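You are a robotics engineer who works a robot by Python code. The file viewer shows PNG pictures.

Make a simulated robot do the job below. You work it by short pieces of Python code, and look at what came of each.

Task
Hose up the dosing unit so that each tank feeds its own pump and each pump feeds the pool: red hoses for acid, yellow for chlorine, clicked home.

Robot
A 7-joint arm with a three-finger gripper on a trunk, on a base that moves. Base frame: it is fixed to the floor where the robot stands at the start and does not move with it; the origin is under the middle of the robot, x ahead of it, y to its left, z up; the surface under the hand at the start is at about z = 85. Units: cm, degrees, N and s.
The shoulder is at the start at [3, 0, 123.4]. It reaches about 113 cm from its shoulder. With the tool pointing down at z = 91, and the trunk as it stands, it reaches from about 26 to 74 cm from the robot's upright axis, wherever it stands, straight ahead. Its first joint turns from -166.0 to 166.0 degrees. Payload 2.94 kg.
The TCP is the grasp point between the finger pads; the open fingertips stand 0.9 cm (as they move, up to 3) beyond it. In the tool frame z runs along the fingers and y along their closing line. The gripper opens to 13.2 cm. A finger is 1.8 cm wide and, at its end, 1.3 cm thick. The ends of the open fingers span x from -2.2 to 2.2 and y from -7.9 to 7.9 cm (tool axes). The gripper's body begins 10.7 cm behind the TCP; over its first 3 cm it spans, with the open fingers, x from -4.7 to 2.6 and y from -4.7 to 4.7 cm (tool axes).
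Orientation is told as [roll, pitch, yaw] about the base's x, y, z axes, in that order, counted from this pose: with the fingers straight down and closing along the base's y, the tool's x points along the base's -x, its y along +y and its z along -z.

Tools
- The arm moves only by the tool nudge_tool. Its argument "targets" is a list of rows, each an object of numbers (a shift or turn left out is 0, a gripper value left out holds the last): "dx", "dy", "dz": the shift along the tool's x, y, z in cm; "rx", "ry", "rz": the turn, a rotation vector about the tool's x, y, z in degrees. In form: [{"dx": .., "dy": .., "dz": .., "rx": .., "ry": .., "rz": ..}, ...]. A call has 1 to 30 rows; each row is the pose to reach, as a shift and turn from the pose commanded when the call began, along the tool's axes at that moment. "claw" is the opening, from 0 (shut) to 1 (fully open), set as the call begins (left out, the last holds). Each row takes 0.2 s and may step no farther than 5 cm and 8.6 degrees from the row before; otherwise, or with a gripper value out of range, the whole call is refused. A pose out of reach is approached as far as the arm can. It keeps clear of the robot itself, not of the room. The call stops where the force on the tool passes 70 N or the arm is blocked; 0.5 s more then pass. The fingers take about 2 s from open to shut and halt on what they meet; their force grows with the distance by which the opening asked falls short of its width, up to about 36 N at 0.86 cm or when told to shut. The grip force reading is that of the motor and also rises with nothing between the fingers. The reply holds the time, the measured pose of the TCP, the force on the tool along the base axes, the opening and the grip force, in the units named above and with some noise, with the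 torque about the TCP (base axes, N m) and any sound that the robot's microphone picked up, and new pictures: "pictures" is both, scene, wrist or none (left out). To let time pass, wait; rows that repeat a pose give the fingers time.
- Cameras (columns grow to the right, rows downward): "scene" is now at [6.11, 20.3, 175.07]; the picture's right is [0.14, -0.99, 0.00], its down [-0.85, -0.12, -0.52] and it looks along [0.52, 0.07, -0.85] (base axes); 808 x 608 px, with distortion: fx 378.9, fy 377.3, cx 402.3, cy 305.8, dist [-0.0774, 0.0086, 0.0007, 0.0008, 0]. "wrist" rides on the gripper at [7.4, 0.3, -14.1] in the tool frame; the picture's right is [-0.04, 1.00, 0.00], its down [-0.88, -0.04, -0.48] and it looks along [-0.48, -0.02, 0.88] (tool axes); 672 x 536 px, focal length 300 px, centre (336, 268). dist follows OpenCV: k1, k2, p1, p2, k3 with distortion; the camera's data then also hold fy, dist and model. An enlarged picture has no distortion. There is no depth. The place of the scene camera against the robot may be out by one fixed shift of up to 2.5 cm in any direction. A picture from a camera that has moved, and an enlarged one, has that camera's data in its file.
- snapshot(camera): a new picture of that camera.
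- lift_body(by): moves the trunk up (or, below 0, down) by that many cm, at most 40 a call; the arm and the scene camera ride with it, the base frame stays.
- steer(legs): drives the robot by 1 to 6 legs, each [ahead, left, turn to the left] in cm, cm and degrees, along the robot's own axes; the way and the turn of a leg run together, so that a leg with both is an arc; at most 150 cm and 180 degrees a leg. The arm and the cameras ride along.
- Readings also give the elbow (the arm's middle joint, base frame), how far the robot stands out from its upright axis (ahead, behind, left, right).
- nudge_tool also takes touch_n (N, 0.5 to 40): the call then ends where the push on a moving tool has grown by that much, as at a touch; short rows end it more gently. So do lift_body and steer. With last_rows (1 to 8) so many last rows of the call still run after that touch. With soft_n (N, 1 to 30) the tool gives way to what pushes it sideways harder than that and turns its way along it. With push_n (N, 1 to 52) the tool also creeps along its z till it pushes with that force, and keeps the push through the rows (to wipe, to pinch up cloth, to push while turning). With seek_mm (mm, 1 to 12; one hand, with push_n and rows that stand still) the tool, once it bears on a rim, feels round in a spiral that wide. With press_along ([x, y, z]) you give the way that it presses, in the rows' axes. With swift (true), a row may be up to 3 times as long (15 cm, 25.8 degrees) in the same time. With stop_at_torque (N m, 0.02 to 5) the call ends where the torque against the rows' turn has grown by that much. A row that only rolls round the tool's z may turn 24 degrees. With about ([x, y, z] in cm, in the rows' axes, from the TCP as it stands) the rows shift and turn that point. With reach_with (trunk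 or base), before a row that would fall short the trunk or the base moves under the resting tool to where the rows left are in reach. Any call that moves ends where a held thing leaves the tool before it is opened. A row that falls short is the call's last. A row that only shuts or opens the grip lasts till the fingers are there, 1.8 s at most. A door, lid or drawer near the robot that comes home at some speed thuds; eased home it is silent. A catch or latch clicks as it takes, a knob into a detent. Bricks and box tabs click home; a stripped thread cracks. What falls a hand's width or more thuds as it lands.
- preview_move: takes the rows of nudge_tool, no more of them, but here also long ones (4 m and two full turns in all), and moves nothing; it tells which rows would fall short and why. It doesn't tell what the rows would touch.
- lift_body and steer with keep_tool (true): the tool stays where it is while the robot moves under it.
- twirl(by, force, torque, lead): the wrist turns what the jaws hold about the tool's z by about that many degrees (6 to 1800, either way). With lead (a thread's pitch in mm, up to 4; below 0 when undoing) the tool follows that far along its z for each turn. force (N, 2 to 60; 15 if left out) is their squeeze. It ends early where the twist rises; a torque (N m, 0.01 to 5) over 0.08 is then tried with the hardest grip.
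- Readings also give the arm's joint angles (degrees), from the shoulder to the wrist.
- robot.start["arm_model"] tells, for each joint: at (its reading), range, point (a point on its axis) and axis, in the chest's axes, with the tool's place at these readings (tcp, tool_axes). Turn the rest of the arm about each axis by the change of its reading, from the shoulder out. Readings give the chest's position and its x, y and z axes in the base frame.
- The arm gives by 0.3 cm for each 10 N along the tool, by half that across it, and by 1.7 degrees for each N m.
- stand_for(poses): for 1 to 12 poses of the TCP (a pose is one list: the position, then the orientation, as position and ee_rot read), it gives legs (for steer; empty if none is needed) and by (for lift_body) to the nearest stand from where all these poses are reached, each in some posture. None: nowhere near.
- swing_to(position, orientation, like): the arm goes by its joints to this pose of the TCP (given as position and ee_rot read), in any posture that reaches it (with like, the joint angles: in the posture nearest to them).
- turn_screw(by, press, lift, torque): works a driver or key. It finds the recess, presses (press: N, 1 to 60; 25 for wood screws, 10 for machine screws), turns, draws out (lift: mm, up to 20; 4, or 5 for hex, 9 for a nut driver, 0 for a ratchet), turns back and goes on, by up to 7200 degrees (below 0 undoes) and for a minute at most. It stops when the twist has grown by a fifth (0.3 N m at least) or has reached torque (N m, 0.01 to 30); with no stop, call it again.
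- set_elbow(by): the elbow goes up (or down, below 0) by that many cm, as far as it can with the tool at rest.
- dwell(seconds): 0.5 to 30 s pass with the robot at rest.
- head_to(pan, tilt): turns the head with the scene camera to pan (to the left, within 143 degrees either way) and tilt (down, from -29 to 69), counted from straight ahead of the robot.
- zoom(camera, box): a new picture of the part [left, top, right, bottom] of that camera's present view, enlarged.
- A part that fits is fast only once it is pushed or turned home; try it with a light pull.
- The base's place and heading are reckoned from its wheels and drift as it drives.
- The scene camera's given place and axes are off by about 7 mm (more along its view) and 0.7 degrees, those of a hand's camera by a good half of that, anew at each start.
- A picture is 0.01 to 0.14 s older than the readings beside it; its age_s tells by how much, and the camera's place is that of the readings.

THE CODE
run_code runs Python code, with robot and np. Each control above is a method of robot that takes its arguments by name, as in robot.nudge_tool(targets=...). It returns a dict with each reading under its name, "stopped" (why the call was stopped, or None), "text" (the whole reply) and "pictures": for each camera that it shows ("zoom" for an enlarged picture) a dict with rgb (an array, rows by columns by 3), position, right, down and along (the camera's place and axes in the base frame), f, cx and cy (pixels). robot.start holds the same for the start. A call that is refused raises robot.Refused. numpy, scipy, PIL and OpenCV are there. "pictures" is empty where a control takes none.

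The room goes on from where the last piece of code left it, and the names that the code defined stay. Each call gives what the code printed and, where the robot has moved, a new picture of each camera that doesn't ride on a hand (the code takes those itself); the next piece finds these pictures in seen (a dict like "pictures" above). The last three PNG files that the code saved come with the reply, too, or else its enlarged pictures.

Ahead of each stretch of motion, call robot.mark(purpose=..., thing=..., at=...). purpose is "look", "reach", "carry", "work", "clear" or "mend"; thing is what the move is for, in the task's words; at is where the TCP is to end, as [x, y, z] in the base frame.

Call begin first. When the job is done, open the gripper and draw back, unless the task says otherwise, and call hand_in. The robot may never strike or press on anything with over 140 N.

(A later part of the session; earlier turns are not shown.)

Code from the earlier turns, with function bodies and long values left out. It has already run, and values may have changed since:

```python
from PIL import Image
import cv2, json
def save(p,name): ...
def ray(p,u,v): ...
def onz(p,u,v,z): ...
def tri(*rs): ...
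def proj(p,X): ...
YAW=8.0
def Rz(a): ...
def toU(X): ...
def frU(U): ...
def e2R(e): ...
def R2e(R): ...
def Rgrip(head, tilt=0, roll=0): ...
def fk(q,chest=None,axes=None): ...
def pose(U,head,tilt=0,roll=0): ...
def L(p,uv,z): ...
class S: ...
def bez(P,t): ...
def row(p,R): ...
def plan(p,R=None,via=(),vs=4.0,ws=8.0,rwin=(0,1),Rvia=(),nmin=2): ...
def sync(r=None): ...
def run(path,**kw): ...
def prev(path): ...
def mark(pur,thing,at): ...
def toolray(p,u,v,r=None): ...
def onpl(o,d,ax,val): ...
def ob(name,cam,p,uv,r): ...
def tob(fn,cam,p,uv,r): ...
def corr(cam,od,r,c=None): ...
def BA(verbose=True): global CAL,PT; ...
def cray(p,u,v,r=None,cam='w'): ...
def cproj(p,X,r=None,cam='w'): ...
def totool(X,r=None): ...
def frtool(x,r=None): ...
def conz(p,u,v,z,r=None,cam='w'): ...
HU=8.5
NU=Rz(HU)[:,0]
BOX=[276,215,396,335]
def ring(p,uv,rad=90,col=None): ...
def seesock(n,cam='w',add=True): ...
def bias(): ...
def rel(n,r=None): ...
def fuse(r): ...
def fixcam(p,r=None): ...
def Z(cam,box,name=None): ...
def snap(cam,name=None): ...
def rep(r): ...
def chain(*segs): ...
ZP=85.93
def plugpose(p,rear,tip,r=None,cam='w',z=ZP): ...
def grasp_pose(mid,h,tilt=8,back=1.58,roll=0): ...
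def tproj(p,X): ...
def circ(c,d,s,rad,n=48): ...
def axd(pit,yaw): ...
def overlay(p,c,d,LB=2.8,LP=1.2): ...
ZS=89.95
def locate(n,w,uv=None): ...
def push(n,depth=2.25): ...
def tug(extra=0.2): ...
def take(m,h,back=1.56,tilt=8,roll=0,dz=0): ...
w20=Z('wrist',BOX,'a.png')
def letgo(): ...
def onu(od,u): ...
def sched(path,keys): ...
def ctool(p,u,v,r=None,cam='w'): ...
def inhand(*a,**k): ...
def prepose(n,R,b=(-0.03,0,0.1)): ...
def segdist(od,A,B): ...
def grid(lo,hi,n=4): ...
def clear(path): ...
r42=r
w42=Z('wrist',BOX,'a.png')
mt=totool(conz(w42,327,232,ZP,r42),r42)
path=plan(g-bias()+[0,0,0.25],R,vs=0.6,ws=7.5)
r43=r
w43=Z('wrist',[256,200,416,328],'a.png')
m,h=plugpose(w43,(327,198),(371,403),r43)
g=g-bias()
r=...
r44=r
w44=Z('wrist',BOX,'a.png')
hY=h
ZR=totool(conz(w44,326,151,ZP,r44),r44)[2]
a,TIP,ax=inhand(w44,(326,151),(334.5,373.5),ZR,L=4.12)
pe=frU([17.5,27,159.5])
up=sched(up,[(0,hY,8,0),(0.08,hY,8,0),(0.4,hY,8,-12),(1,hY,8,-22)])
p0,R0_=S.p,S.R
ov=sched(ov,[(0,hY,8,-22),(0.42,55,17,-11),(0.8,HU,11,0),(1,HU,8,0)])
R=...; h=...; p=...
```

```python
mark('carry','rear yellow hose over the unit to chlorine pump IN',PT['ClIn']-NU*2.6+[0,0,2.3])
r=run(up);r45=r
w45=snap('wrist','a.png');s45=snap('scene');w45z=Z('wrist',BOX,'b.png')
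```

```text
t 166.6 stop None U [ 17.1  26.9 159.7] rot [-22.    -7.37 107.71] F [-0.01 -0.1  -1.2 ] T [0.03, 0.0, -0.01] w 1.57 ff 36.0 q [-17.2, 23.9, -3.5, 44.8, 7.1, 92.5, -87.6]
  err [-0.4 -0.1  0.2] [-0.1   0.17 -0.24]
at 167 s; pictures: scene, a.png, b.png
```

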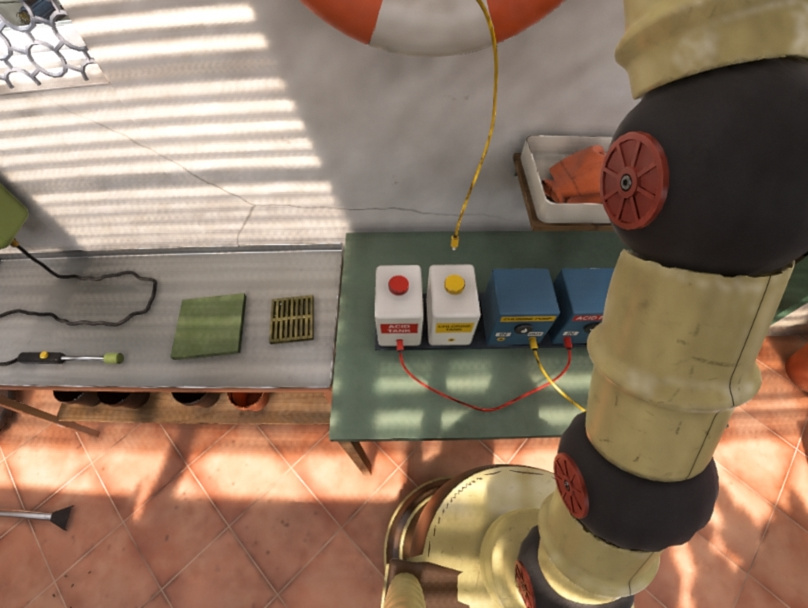

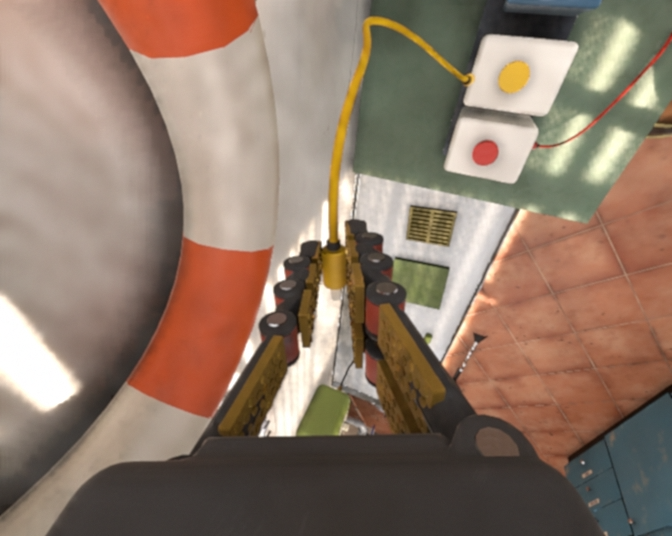

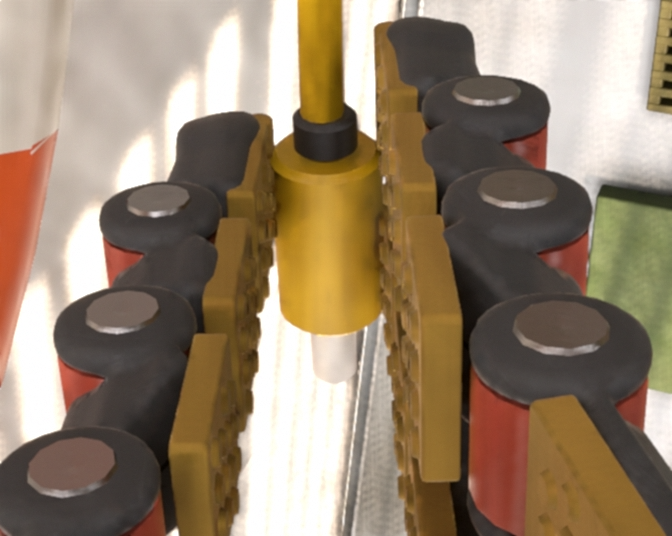

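```python
X,e=tri(cray(w45,468,79,r45),cray(s45,455,242,r45,'s'));print(toU(X),e)
if X[2]>105:
    r=run(ov);r46=r
    w46=snap('wrist','a.png');s46=snap('scene')
```

```text
[ 13.93  20.69 109.53] [0.28, 0.28]
t 174.3 stop None U [ -4.37   8.95 146.15] rot [ 0.05 -8.07  8.38] F [ 0.91 -0.03 -0.2 ] T [-0.01, -0.03, 0.01] w 1.51 ff 36.2 q [-2.3, -10.7, 9.0, 91.0, 1.0, 82.7, -6.3]
  err [-0.37 -0.05  0.15] [ 0.06 -0.06 -0.11]
at 175 s; pictures: scene, a.png
```

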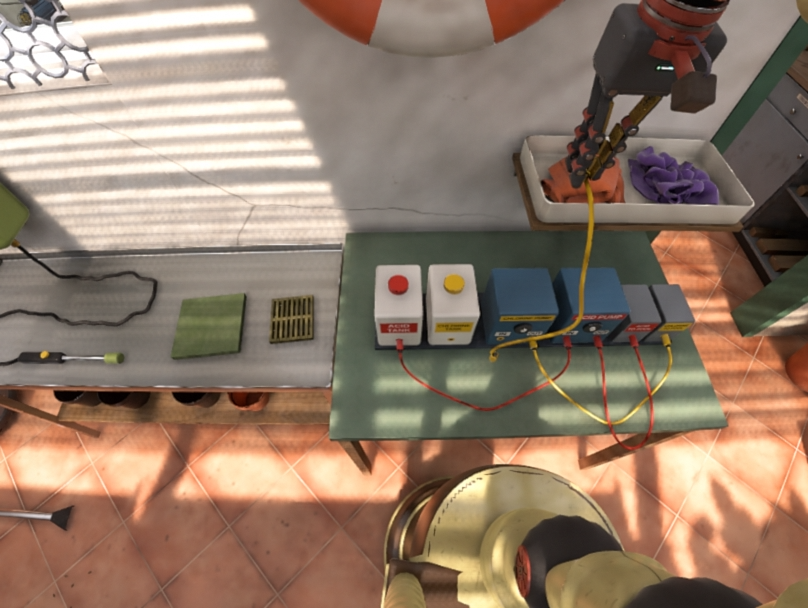

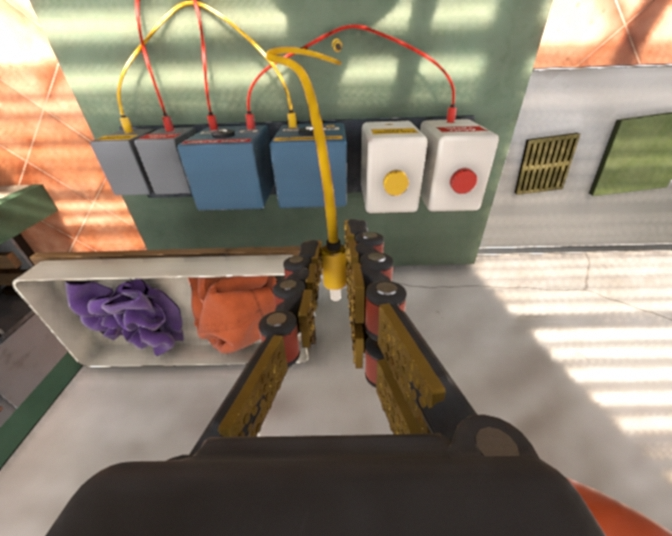

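```python
w47=snap('wrist');s47=snap('scene')
for n in ('ClIn','ClTank'): PT[n]=PT[n]+Rz(YAW)@np.array([-0.1,-0.2,0]);PT[n][2]=ZS
R=Rgrip(HU,8.7);p=prepose('ClIn',R,b=(-0.15,0,0.12))
mark('carry','yellow hose plug to chlorine pump IN',p+NU*2.4)
path=plan(p,R,via=[frU([-2.5,11.5,132]),frU([-10,9.5,124]),frU([-13,3.5,104]),p-NU*3+[0,0,1]],vs=2.8);print(len(path),toU(p))
t=robot.preview_move(targets=[row(*x) for x in path])['text'];print(t)
if 'every row' in t:
    r=run(path);r48=r
    w48f=snap('wrist','b.png');w48=Z('wrist',BOX,'a.png')
    print(cproj(w48,PT['ClIn']),cproj(w48,frtool(TIP)),rel('ClIn'))
```

```text
22 [-6.29  7.78 92.15]
every row is in reach
t 183.2 stop None U [-6.48  7.73 92.18] rot [-0.01 -8.71  8.4 ] F [-0.37  0.25 -0.1 ] T [0.03, 0.0, -0.01] w 1.58 ff 35.9 q [-0.2, 6.5, 43.7, 113.1, 9.5, 8.1, -17.8]
  err [-0.18 -0.05  0.03] [-0.01 -0.01 -0.1 ]
[341.87 424.97] [334.5 373.5] [-1.04 -0.08 -0.09]
at 183 s; pictures: scene, b.png, a.png
```

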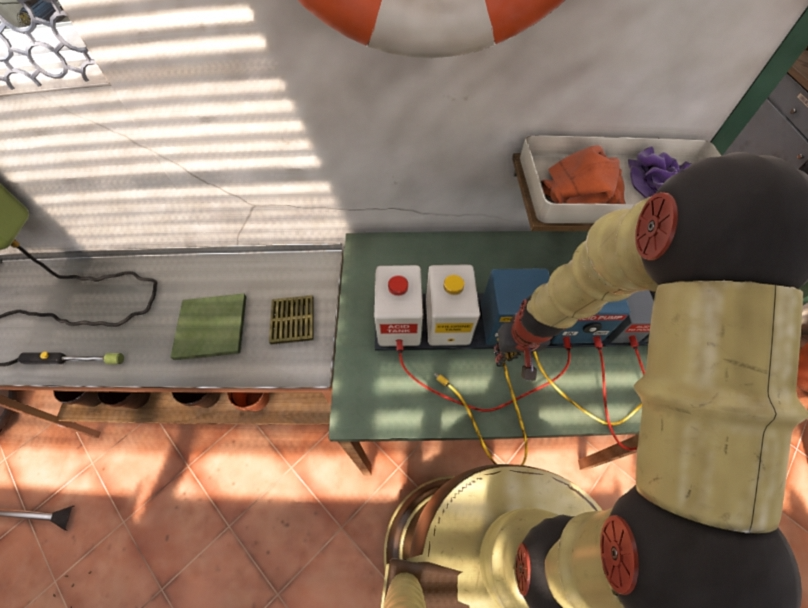

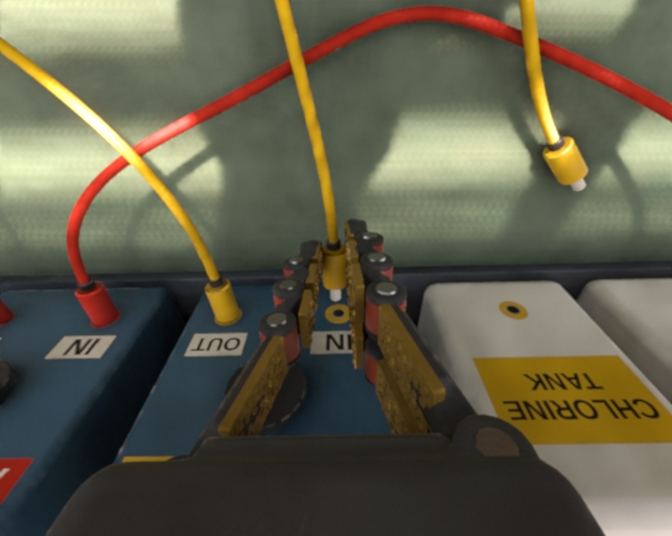

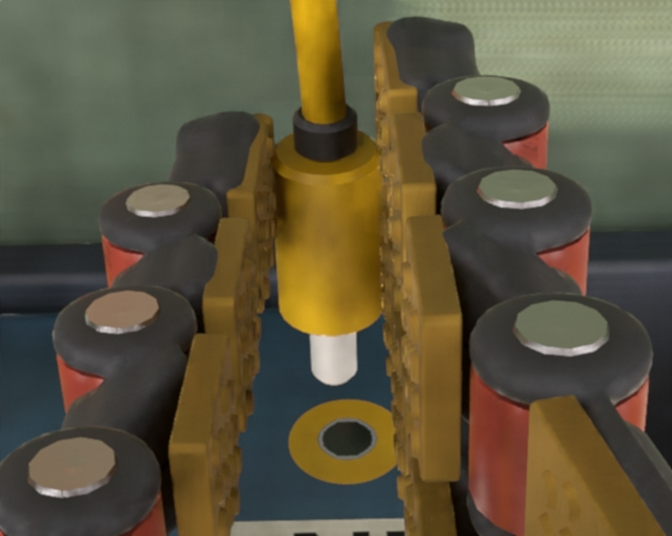

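```python
locate('ClIn',w48,(347,438))
assert np.linalg.norm(rel('ClIn'))<1.7
mark('work','yellow hose plug into chlorine pump IN',S.p+NU*2.5)
def seat(n,depth=2.15):
    Rc=S.R.copy();r=push(n,depth)
    if r.get('heard')!='snap': return None
    if r['stopped']:
        S.R=Rc;S.p=np.array(S.last['position'])+NU*0.25-[0,0,0.1]
        r=run([(S.p-NU*x,S.R) for x in (0.2,0.38,0.38)]);f=np.array(r['contact_force'])@NU
    else: f=tug(0.22)
    print('pull',f,rel(n));return f
f=seat('ClIn');r49=S.last
w49=Z('wrist',BOX,'a.png');w49f=snap('wrist');w49z=Z('wrist',[512,50,672,190],'b.png');s49=Z('scene',[405,355,485,415],'c.png')
```

```text
ClIn seen [347 438] moved by [0.3  0.07 0.  ]
rel [-1.33 -0.16 -0.09]
t 186.0 stop None U [-3.94  7.93 92.45] rot [-0.02 -7.88  8.33] F [-18.49  -1.54   8.7 ] T [-0.09, 0.24, -0.03] w 1.58 ff 35.8 q [-1.1, 10.2, 41.0, 109.6, 5.4, 11.5, -12.7]
{'heard': 'snap'}
  err [-1.13 -0.04  0.21] [-0.14  0.8  -0.17]
rel [1.17 0.01 0.13]
t 186.9 stop None U [-3.99  7.84 92.34] rot [-0.09 -9.03  8.45] F [ 6.07 -1.36 -2.2 ] T [-0.04, -0.01, -0.05] w 1.58 ff 35.5 q [-1.0, 8.7, 41.9, 110.9, 7.0, 9.4, -14.4]
  err [ 0.16 -0.12  0.1 ] [-0.04 -0.34 -0.06]
pull 6.1
pull 6.05799364727908 [ 1.16 -0.07  0.09]
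at 187 s; pictures: scene, a.png, b.png, c.png
```

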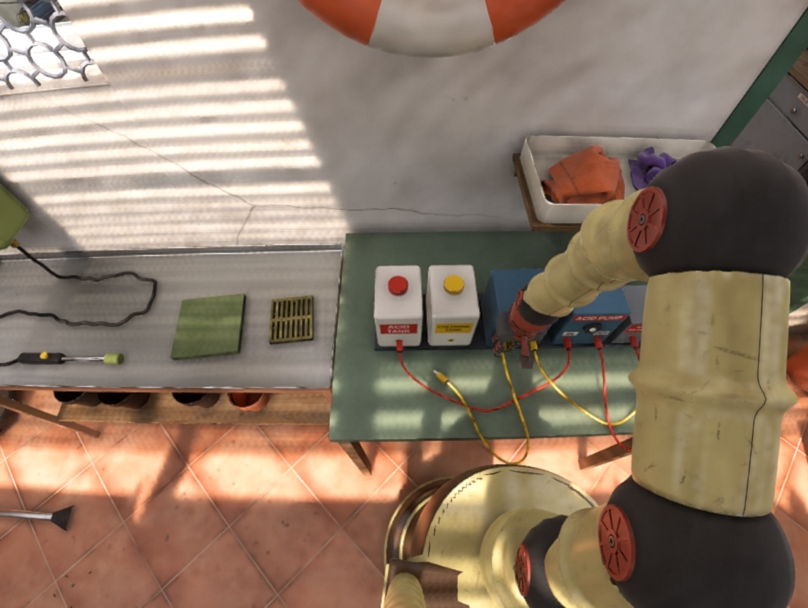

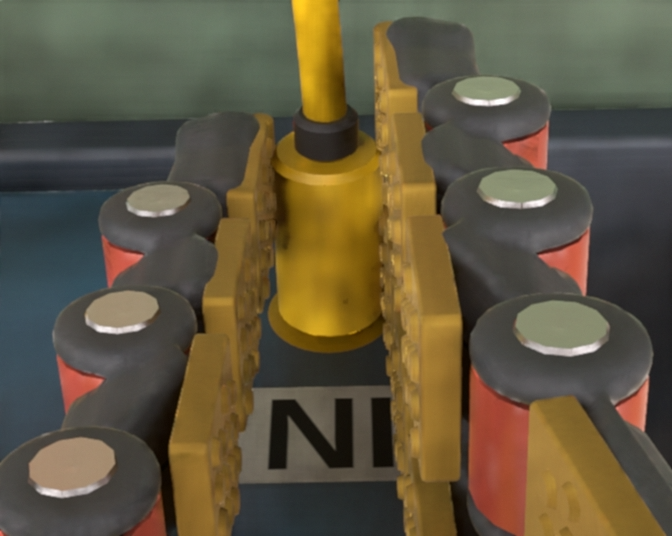

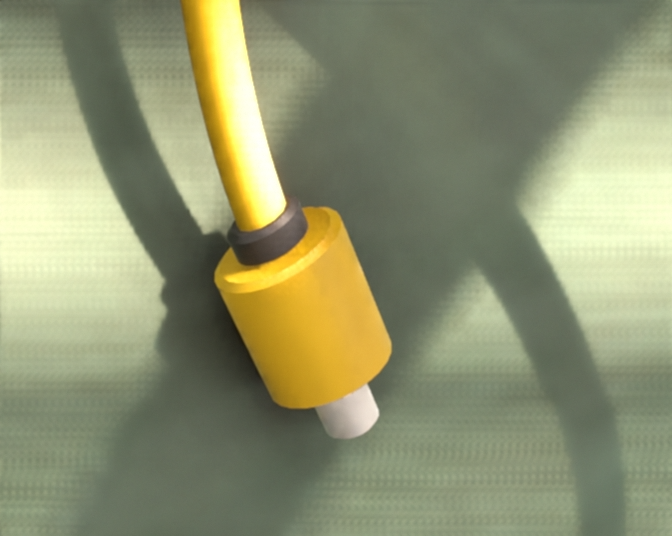

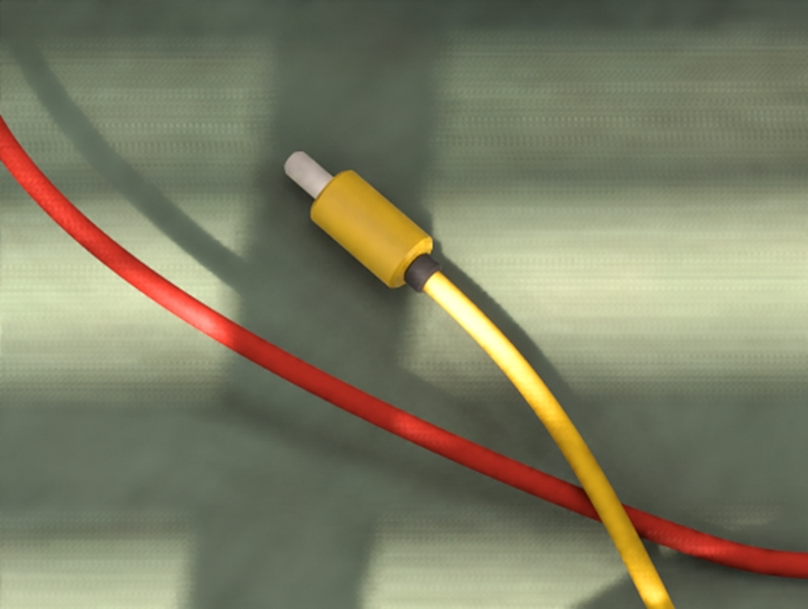

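```python
from scipy.optimize import brentq
def pitched(p,rear,tip,r,L=4.1):
    def ends(th):
        s_=np.sin(np.radians(th));return conz(p,*rear,ZP+2.7*s_,r),conz(p,*tip,ZP-1.4*s_,r)
    th=brentq(lambda t:np.linalg.norm(np.subtract(*ends(t)))-L,-8,28);a,b=ends(th);d=b-a;h=np.degrees(np.arctan2(d[1],d[0]))
    print('pitch down',round(th,1),'rear',toU(a),'tip',toU(b),'head',round(h,1));return a,b,h,th
a,b,h,th=pitched(w49z,(277,246),(354,421),r49)
for u1,u2 in [((277,246),(411,262)),((354,421),(294,161))]:
    X,e=tri(cray(w49z,*u1,r49),cray(s49,*u2,r49,'s'));print(toU(X),e)
print('red',[toU(conz(s49,*uv,z,r49,'s')) for uv,z in [((100,247),88.3),((250,345),87.5),((400,422),86.8),((600,505),86)]])
print('scene plug',toU(conz(s49,411,262,a[2],r49,'s')))
m=(a+b)/2;m[2]=ZP
mark('clear','yellow hose plug at chlorine pump IN',S.p+[0,0,4]);run([(S.p+NU*0.15,S.R)],claw=0.215)
g,R=grasp_pose(m,h,2);p=g-R[:,2]*6.5;assert np.linalg.norm(p-S.p)<20
mark('reach','free plug of the second yellow hose',g)
path=plan(p,R,via=[S.p+[0,0,4.5]-NU*0.8,p+[0,0,2]],vs=2.8,ws=7.5,rwin=(0.2,0.95));print(len(path))
r=run(path);r50=r
w50=Z('wrist',[256,190,416,318],'a.png');w50f=snap('wrist','b.png')
```

```text
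pitch down 8.1 rear [-10.68  21.55  86.31] tip [-7.83 24.44 85.73] head 53.4
[-10.55  21.86  85.89] [0.05, 0.05]
[-7.73 24.6  85.55] [0.03, 0.03]
red [array([-10.89,  29.62,  88.3 ]), array([-13.1 ,  26.06,  87.5 ]), array([-14.81,  22.51,  86.8 ]), array([-16.63,  17.79,  86.  ])]
scene plug [-10.65  21.92  86.31]
t 187.9 stop None U [-4.23  8.03 92.31] rot [-0.2  -8.95  8.43] F [-0.17  0.23 -0.6 ] T [-0.03, 0.05, -0.02] w 2.86 ff 0.0 q [-1.1, 8.8, 41.8, 111.0, 6.4, 9.4, -13.7]
  err [-0.22  0.07  0.07] [-0.16 -0.27 -0.1 ]
9
t 190.1 stop None U [-10.88  21.54  94.9 ] rot [ 0.17 -1.85 53.26] F [ 0.07 -0.21  0.3 ] T [-0.03, 0.04, -0.02] w 2.86 ff 0.0 q [-20.1, 3.2, 40.8, 116.0, 3.9, 18.2, -37.0]
  err [-0.3  -0.11  0.1 ] [-0.02  0.23 -0.13]
at 190 s; pictures: scene, a.png, b.png
```

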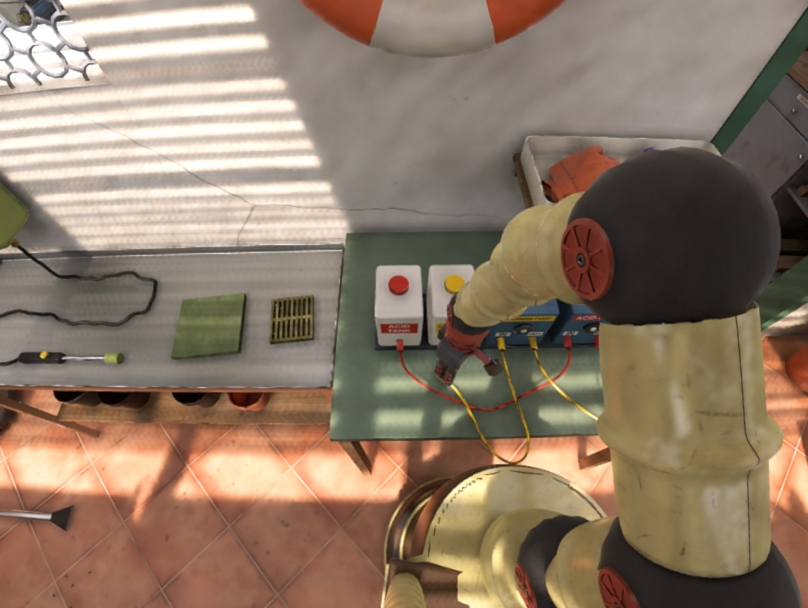

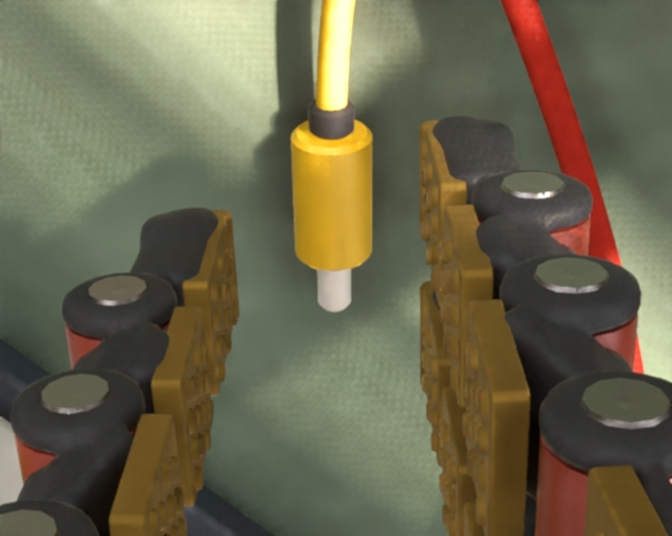

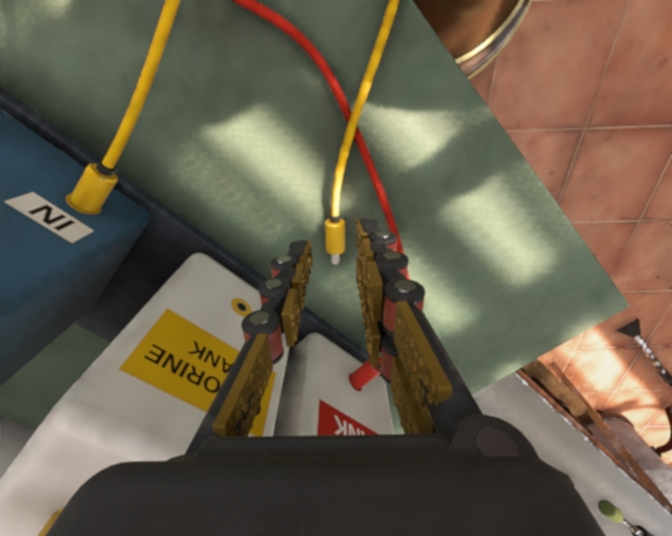

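```python
a,b,h,th=pitched(w50,(331.5,131),(335,304),r50)
for u1,u2 in [((277,246),(331.5,131)),((354,421),(335,304))]:
    X,e=tri(cray(w49z,*u1,r49),cray(w50,*u2,r50));print(toU(X),e)
m=(a+b)/2;m[2]=ZP;assert np.linalg.norm(m-S.p)<12
r=take(m,h,back=1.56,tilt=2,dz=0.0);r51=r
w51=Z('wrist',BOX,'a.png');s51=Z('scene',[405,355,485,415],'b.png')
```

```text
pitch down 6.3 rear [-10.75  21.7   86.23] tip [-7.83 24.55 85.78] head 52.4
[-10.64  21.77  85.97] [0.03, 0.03]
[-7.73 24.66 85.48] [0.01, 0.01]
t 191.8 stop None U [-10.32  22.12  88.22] rot [-0.17 -2.03 52.24] F [0.45 0.34 0.2 ] T [0.05, -0.02, 0.01] w 2.86 ff 0.1 q [-20.8, 11.1, 45.5, 110.9, 5.4, 10.7, -36.8]
  err [-0.15  0.04  0.08] [-0.09 -0.15 -0.12]
t 193.8 stop None U [-10.31  22.15  88.26] rot [-0.09 -1.95 52.12] F [-0.08 -0.59  0.1 ] T [0.03, 0.01, 0.01] w 1.56 ff 36.3 q [-20.9, 11.1, 45.4, 110.9, 5.0, 10.7, -36.3]
{'mean force': [0.15, 0.15, -0.15]}
  err [-0.14  0.07  0.12] [-0.09 -0.04 -0.24]
at 194 s; pictures: scene, a.png, b.png
```

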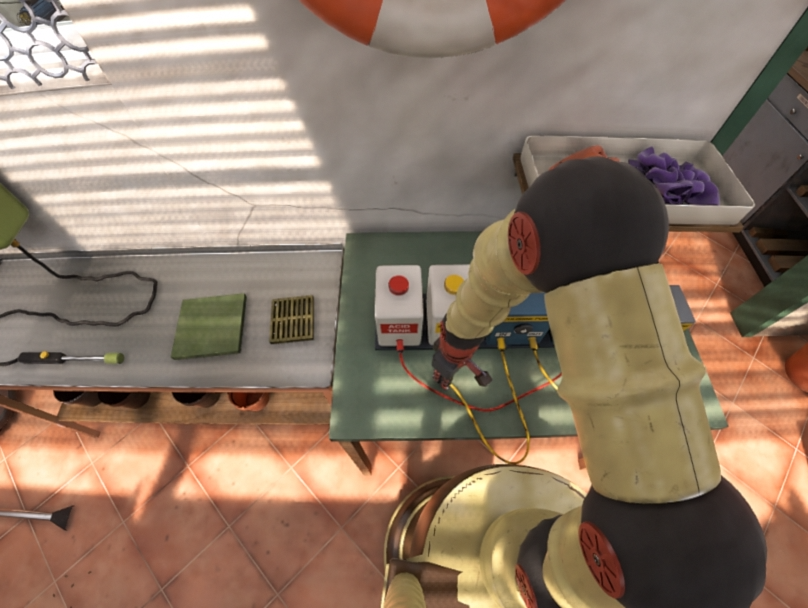

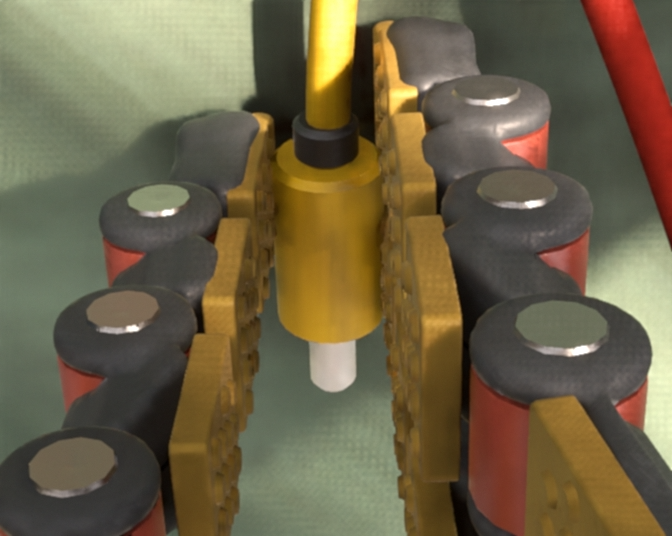

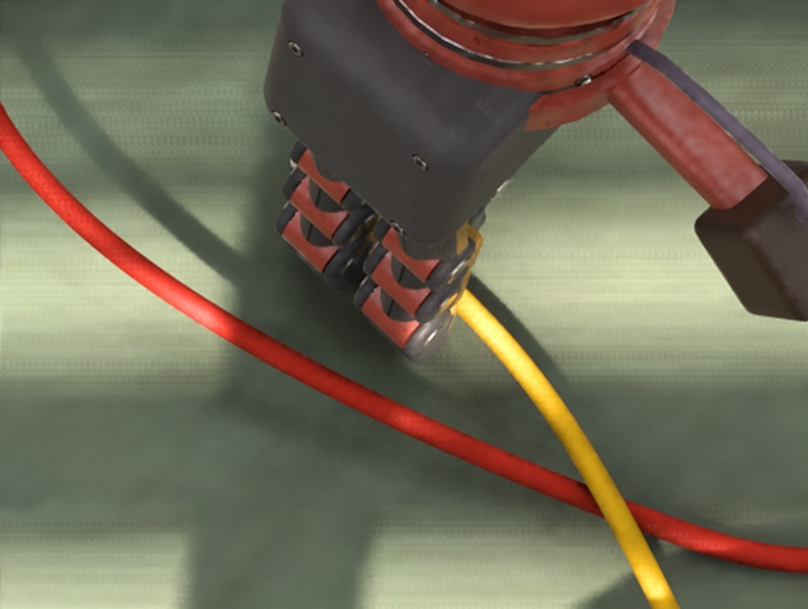

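```python
a,b,h,th=pitched(w51,(326.5,159),(333,381),r51)
ZR=totool(a,r51)[2]+0.03
a,TIP,ax=inhand(w51,(326.5,159),(333,381),ZR,L=4.11)
tl=np.degrees(np.arcsin(ax[2]))+0.6;assert 6<tl<14
PT['ClTank']=PT['ClTank']+Rz(YAW)@np.array([0.25,0.07,0])
R=Rgrip(HU,tl);p=prepose('ClTank',R,b=(-0.17,0,0.1))
mark('carry','yellow hose plug to the chlorine tank',p+NU*2.4)
path=plan(p,R,via=[S.p+[0,0,4]],vs=1.5,ws=6.5,rwin=(0.1,0.95));print(len(path))
r=run(path);r52=r
w52=Z('wrist',BOX,'a.png');w52f=snap('wrist','b.png')
print(cproj(w52,PT['ClTank']),cproj(w52,frtool(TIP)),rel('ClTank'))
```

```text
pitch down 6.8 rear [-10.64  21.81  86.25] tip [-7.69 24.61 85.77] head 51.4
rear [ 0.53 -0.01  2.02] tip [-3.53 -0.06  2.65] tilt needed 8.7 yaw -0.7
10
t 196.1 stop None U [-6.08 20.32 92.06] rot [-0.15 -9.62  8.58] F [-0.14 -0.28 -0.2 ] T [0.0, 0.01, 0.01] w 1.56 ff 35.9 q [-19.1, 5.6, 45.7, 111.4, -12.9, 7.9, 23.0]
  err [ 0.01 -0.04  0.17] [-0.11 -0.3   0.05]
[338.97 414.27] [333. 381.] [-0.82 -0.07  0.09]
at 196 s; pictures: scene, a.png, b.png
```

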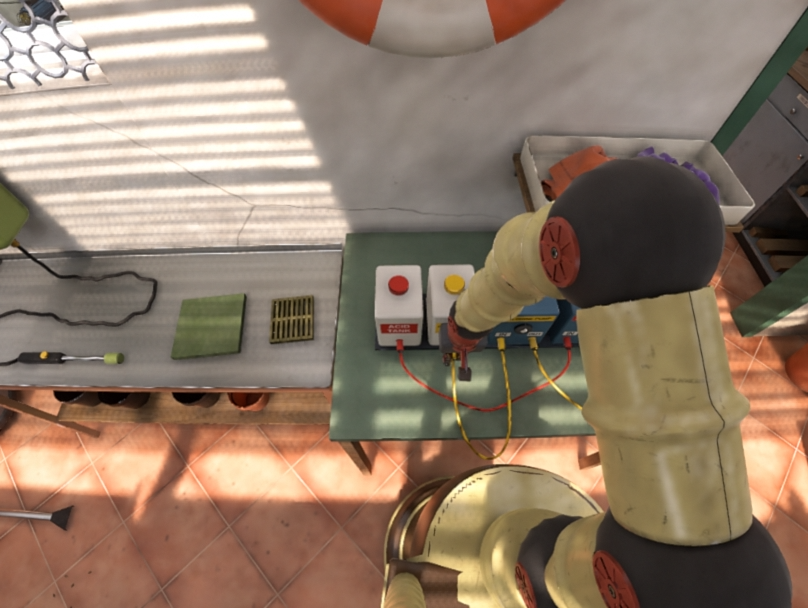

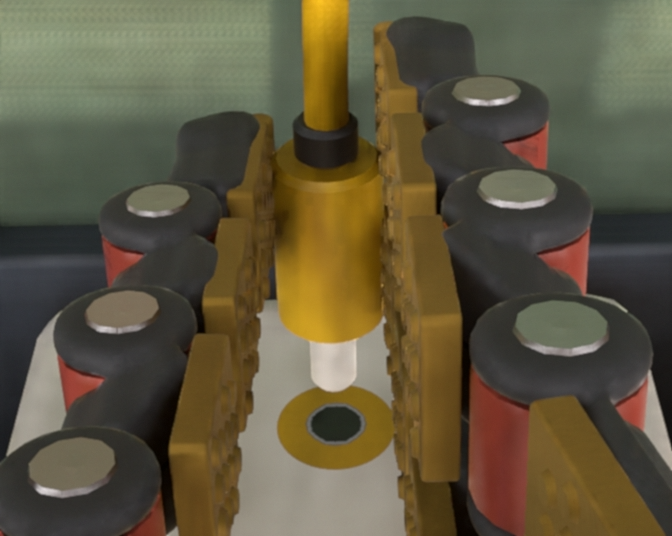

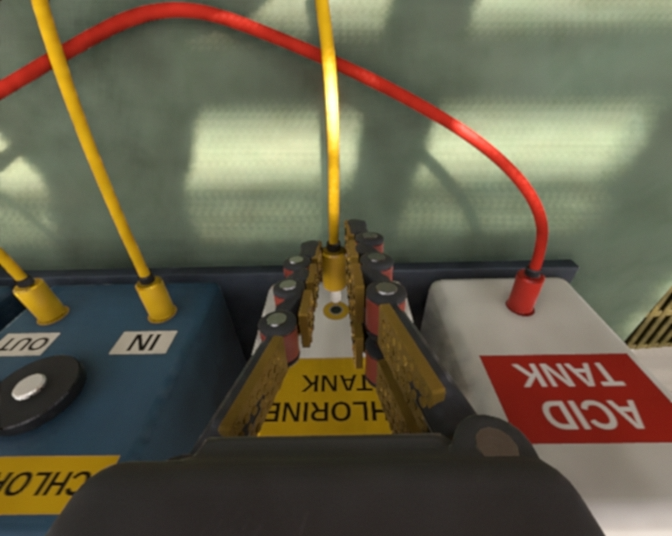

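```python
ZS=90.02
locate('ClTank',w52,(336,424.5))
assert np.linalg.norm(rel('ClTank'))<1.7
mark('work','yellow hose plug into the chlorine tank',S.p+NU*2.3)
f=seat('ClTank');r53=S.last
w53=Z('wrist',BOX,'a.png')
```

```text
ClTank seen [336.  424.5] moved by [ 0.16 -0.05  0.07]
rel [-0.97 -0.02  0.02]
t 198.9 stop None U [-3.96 20.43 92.07] rot [-0.32 -8.59  8.65] F [-19.15   0.27   7.5 ] T [-0.04, 0.26, 0.01] w 1.56 ff 36.1 q [-18.5, 9.7, 42.7, 108.4, -8.7, 10.9, 18.1]
{'heard': 'snap'}
  err [-1.    0.02  0.2 ] [-0.43  0.7   0.1 ]
rel [ 1.11  0.07 -0.04]
t 199.7 stop None U [-4.04 20.35 92.  ] rot [-0.17 -9.46  8.47] F [ 4.35 -2.83 -0.4 ] T [-0.11, 0.05, -0.1] w 1.56 ff 35.4 q [-18.8, 8.0, 44.2, 109.1, -11.4, 9.4, 21.1]
  err [ 0.14 -0.05  0.13] [-0.15 -0.14 -0.06]
pull 4.3
pull 4.323193853315866 [ 1.06 -0.02 -0.05]
at 200 s; pictures: scene, a.png
```

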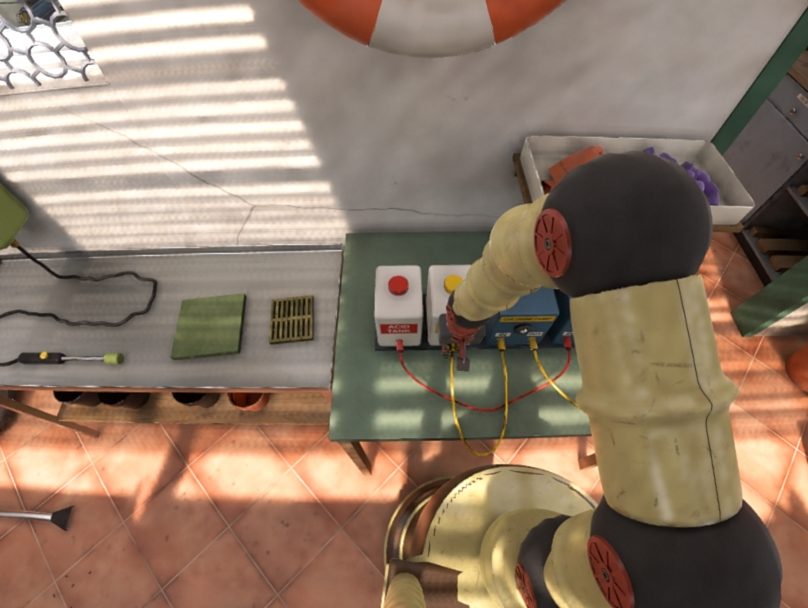

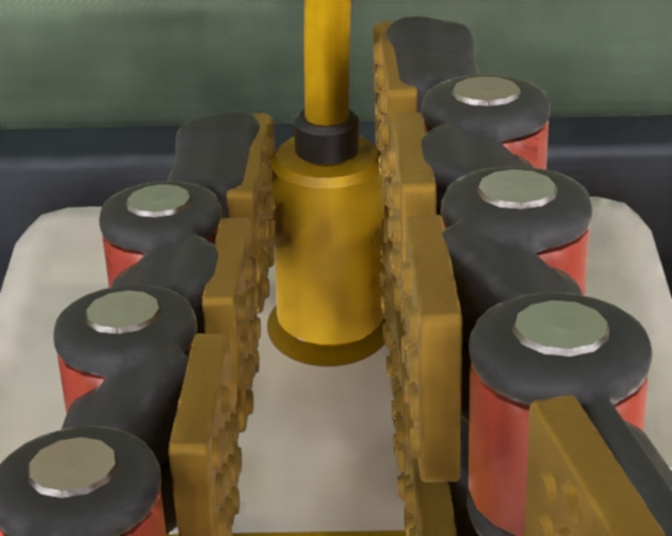

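```python
mark('clear','yellow hose plug at the chlorine tank',frU([-14,2,128]))
r=run([(S.p+NU*0.1,S.R)],claw=0.23);r54=r
w54=Z('wrist',BOX,'a.png')
Image.fromarray(np.hstack([cv2.resize(q['rgb'][100:400,255:405],None,fx=2,fy=2,interpolation=cv2.INTER_CUBIC) for q in (w20,w49,w53,w54)])).save('b.png')
```

```text
t 200.6 stop None U [-4.33 20.49 91.91] rot [ 0.22 -9.44  8.45] F [-1.02 -0.06  0.4 ] T [-0.01, -0.02, 0.01] w 3.03 ff 0.0 q [-18.6, 8.5, 43.4, 109.8, -8.9, 8.9, 18.6]
  err [-0.26  0.09  0.04] [ 0.23 -0.06 -0.01]
at 201 s; pictures: scene, a.png, b.png
```

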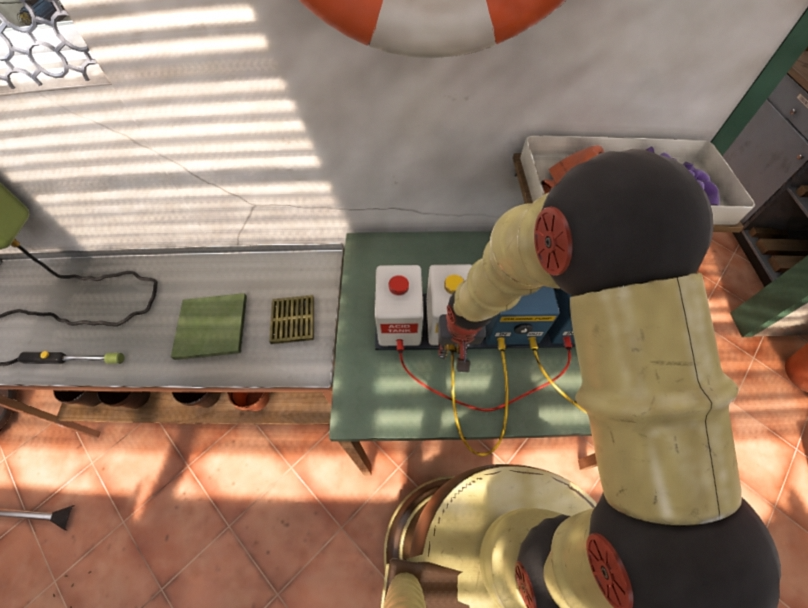

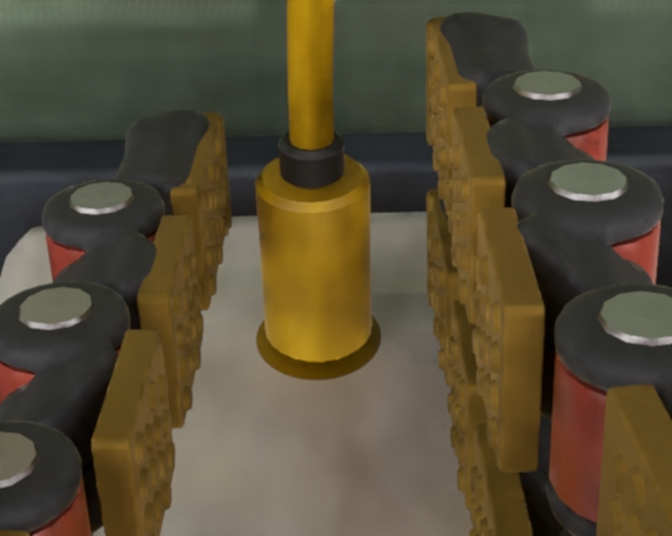

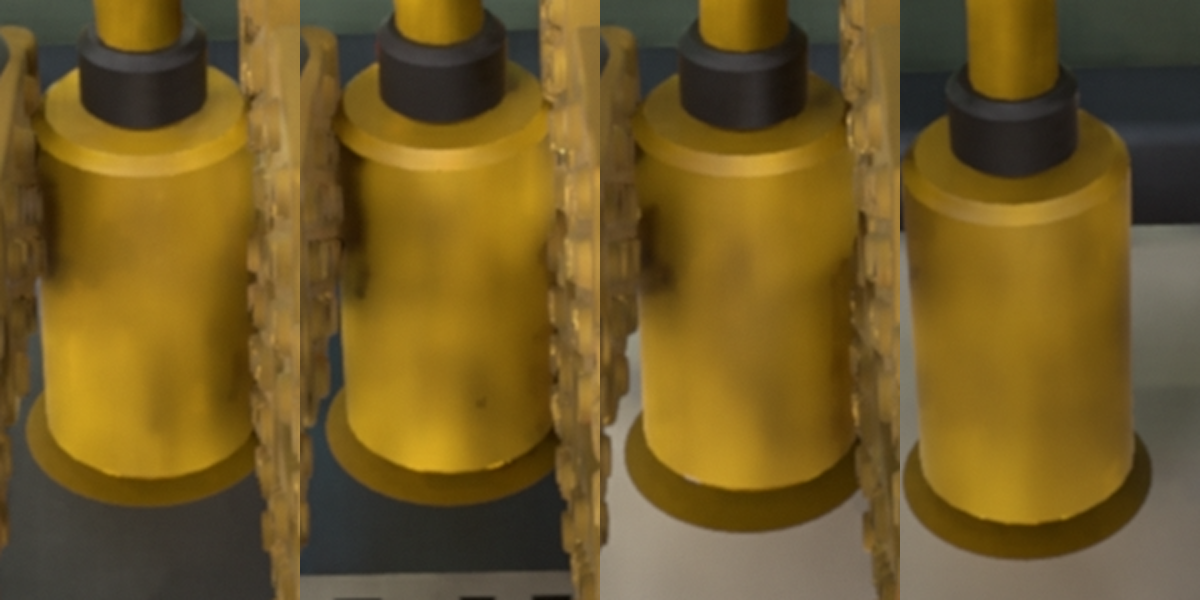

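```python
p=frU([-14,2,128])
path=plan(p,Rgrip(HU,5),via=[S.p-S.R[:,2]*14-NU*1.5],vs=4.2)
r=run(path,claw=1.0)
wf=snap('wrist','a.png');Z('scene',[365,285,565,465],'b.png');Z('wrist',[40,60,600,300],'c.png')
```

```text
t 203.4 stop None U [-14.09   1.8  128.04] rot [ 0.15 -5.36  8.66] F [ 0.57 -0.28 -0.6 ] T [0.03, -0.03, 0.05] w 13.2 ff 0.1 q [11.3, -21.2, 16.5, 117.9, 2.4, 61.7, -21.1]
  err [-0.09 -0.2   0.04] [ 0.2  -0.34  0.17]
at 203 s; pictures: scene, a.png, b.png, c.png
```

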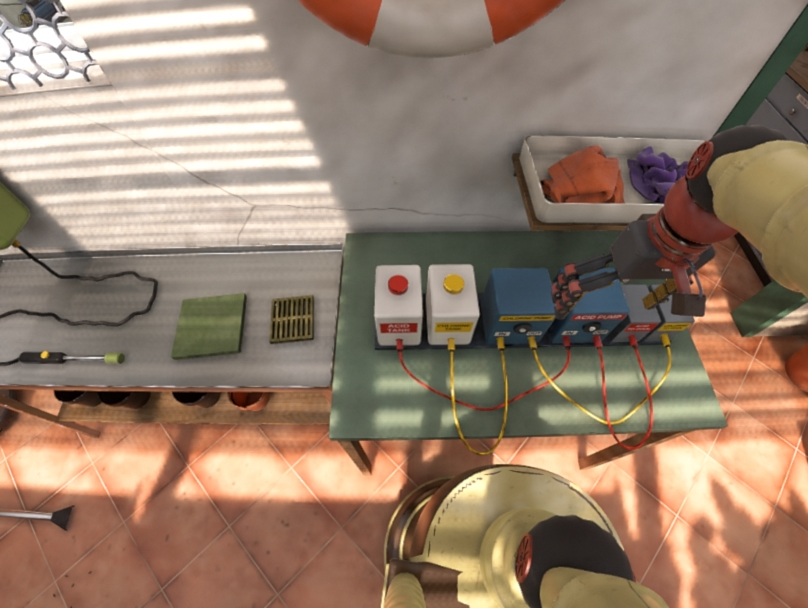

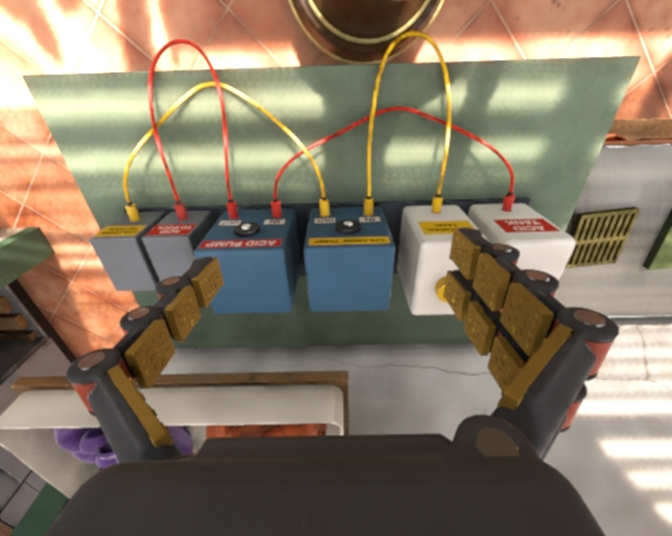

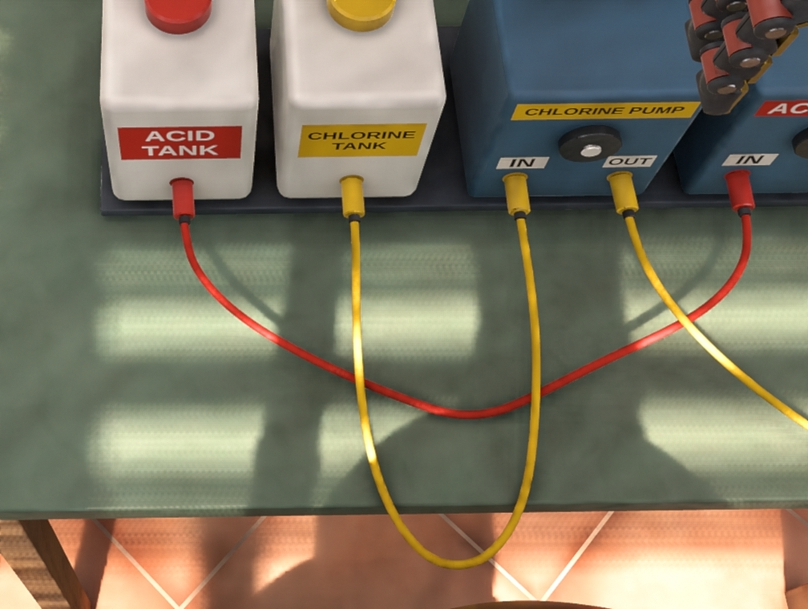

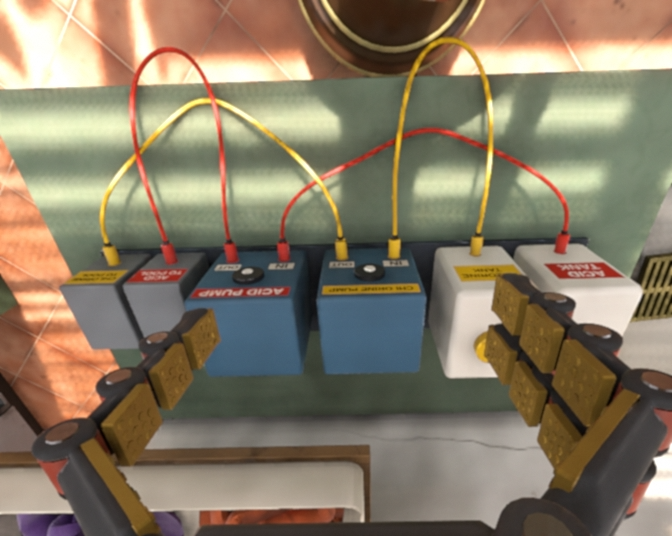

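```python
Z('scene',[385,305,515,385],'a.png');Z('scene',[520,305,685,400],'b.png');Z('wrist',[110,160,300,260],'c.png')
```

```text
at 203 s; pictures: a.png, b.png, c.png
```

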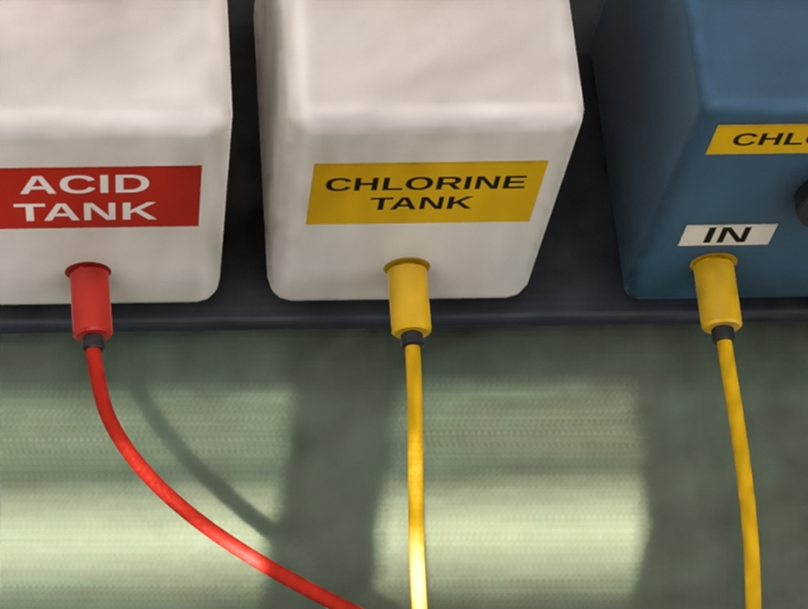

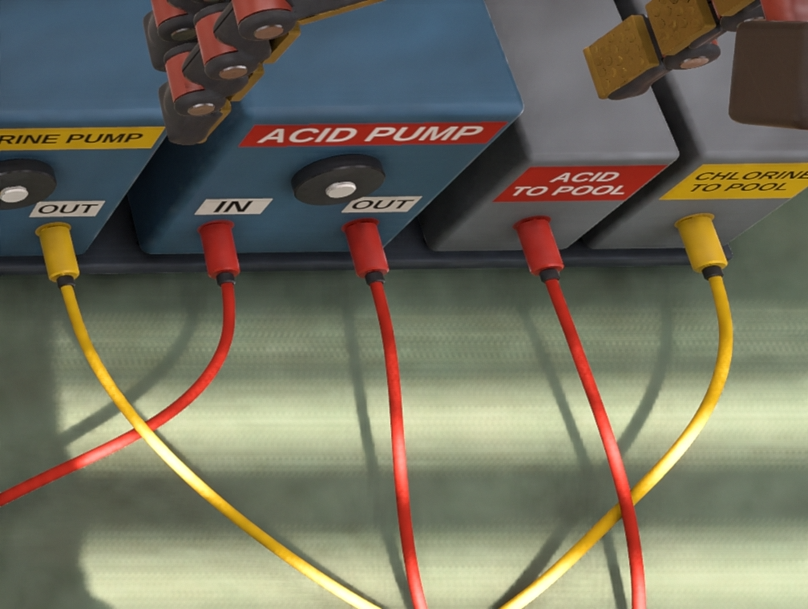

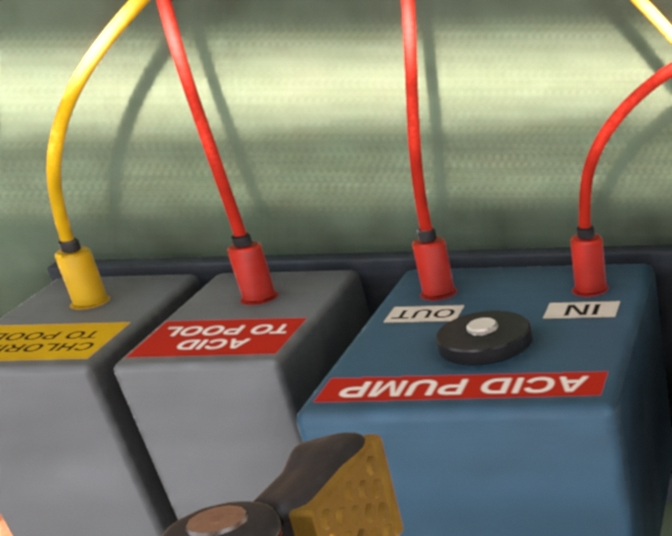

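Request:
hand_in()

```text
Handed in.
```

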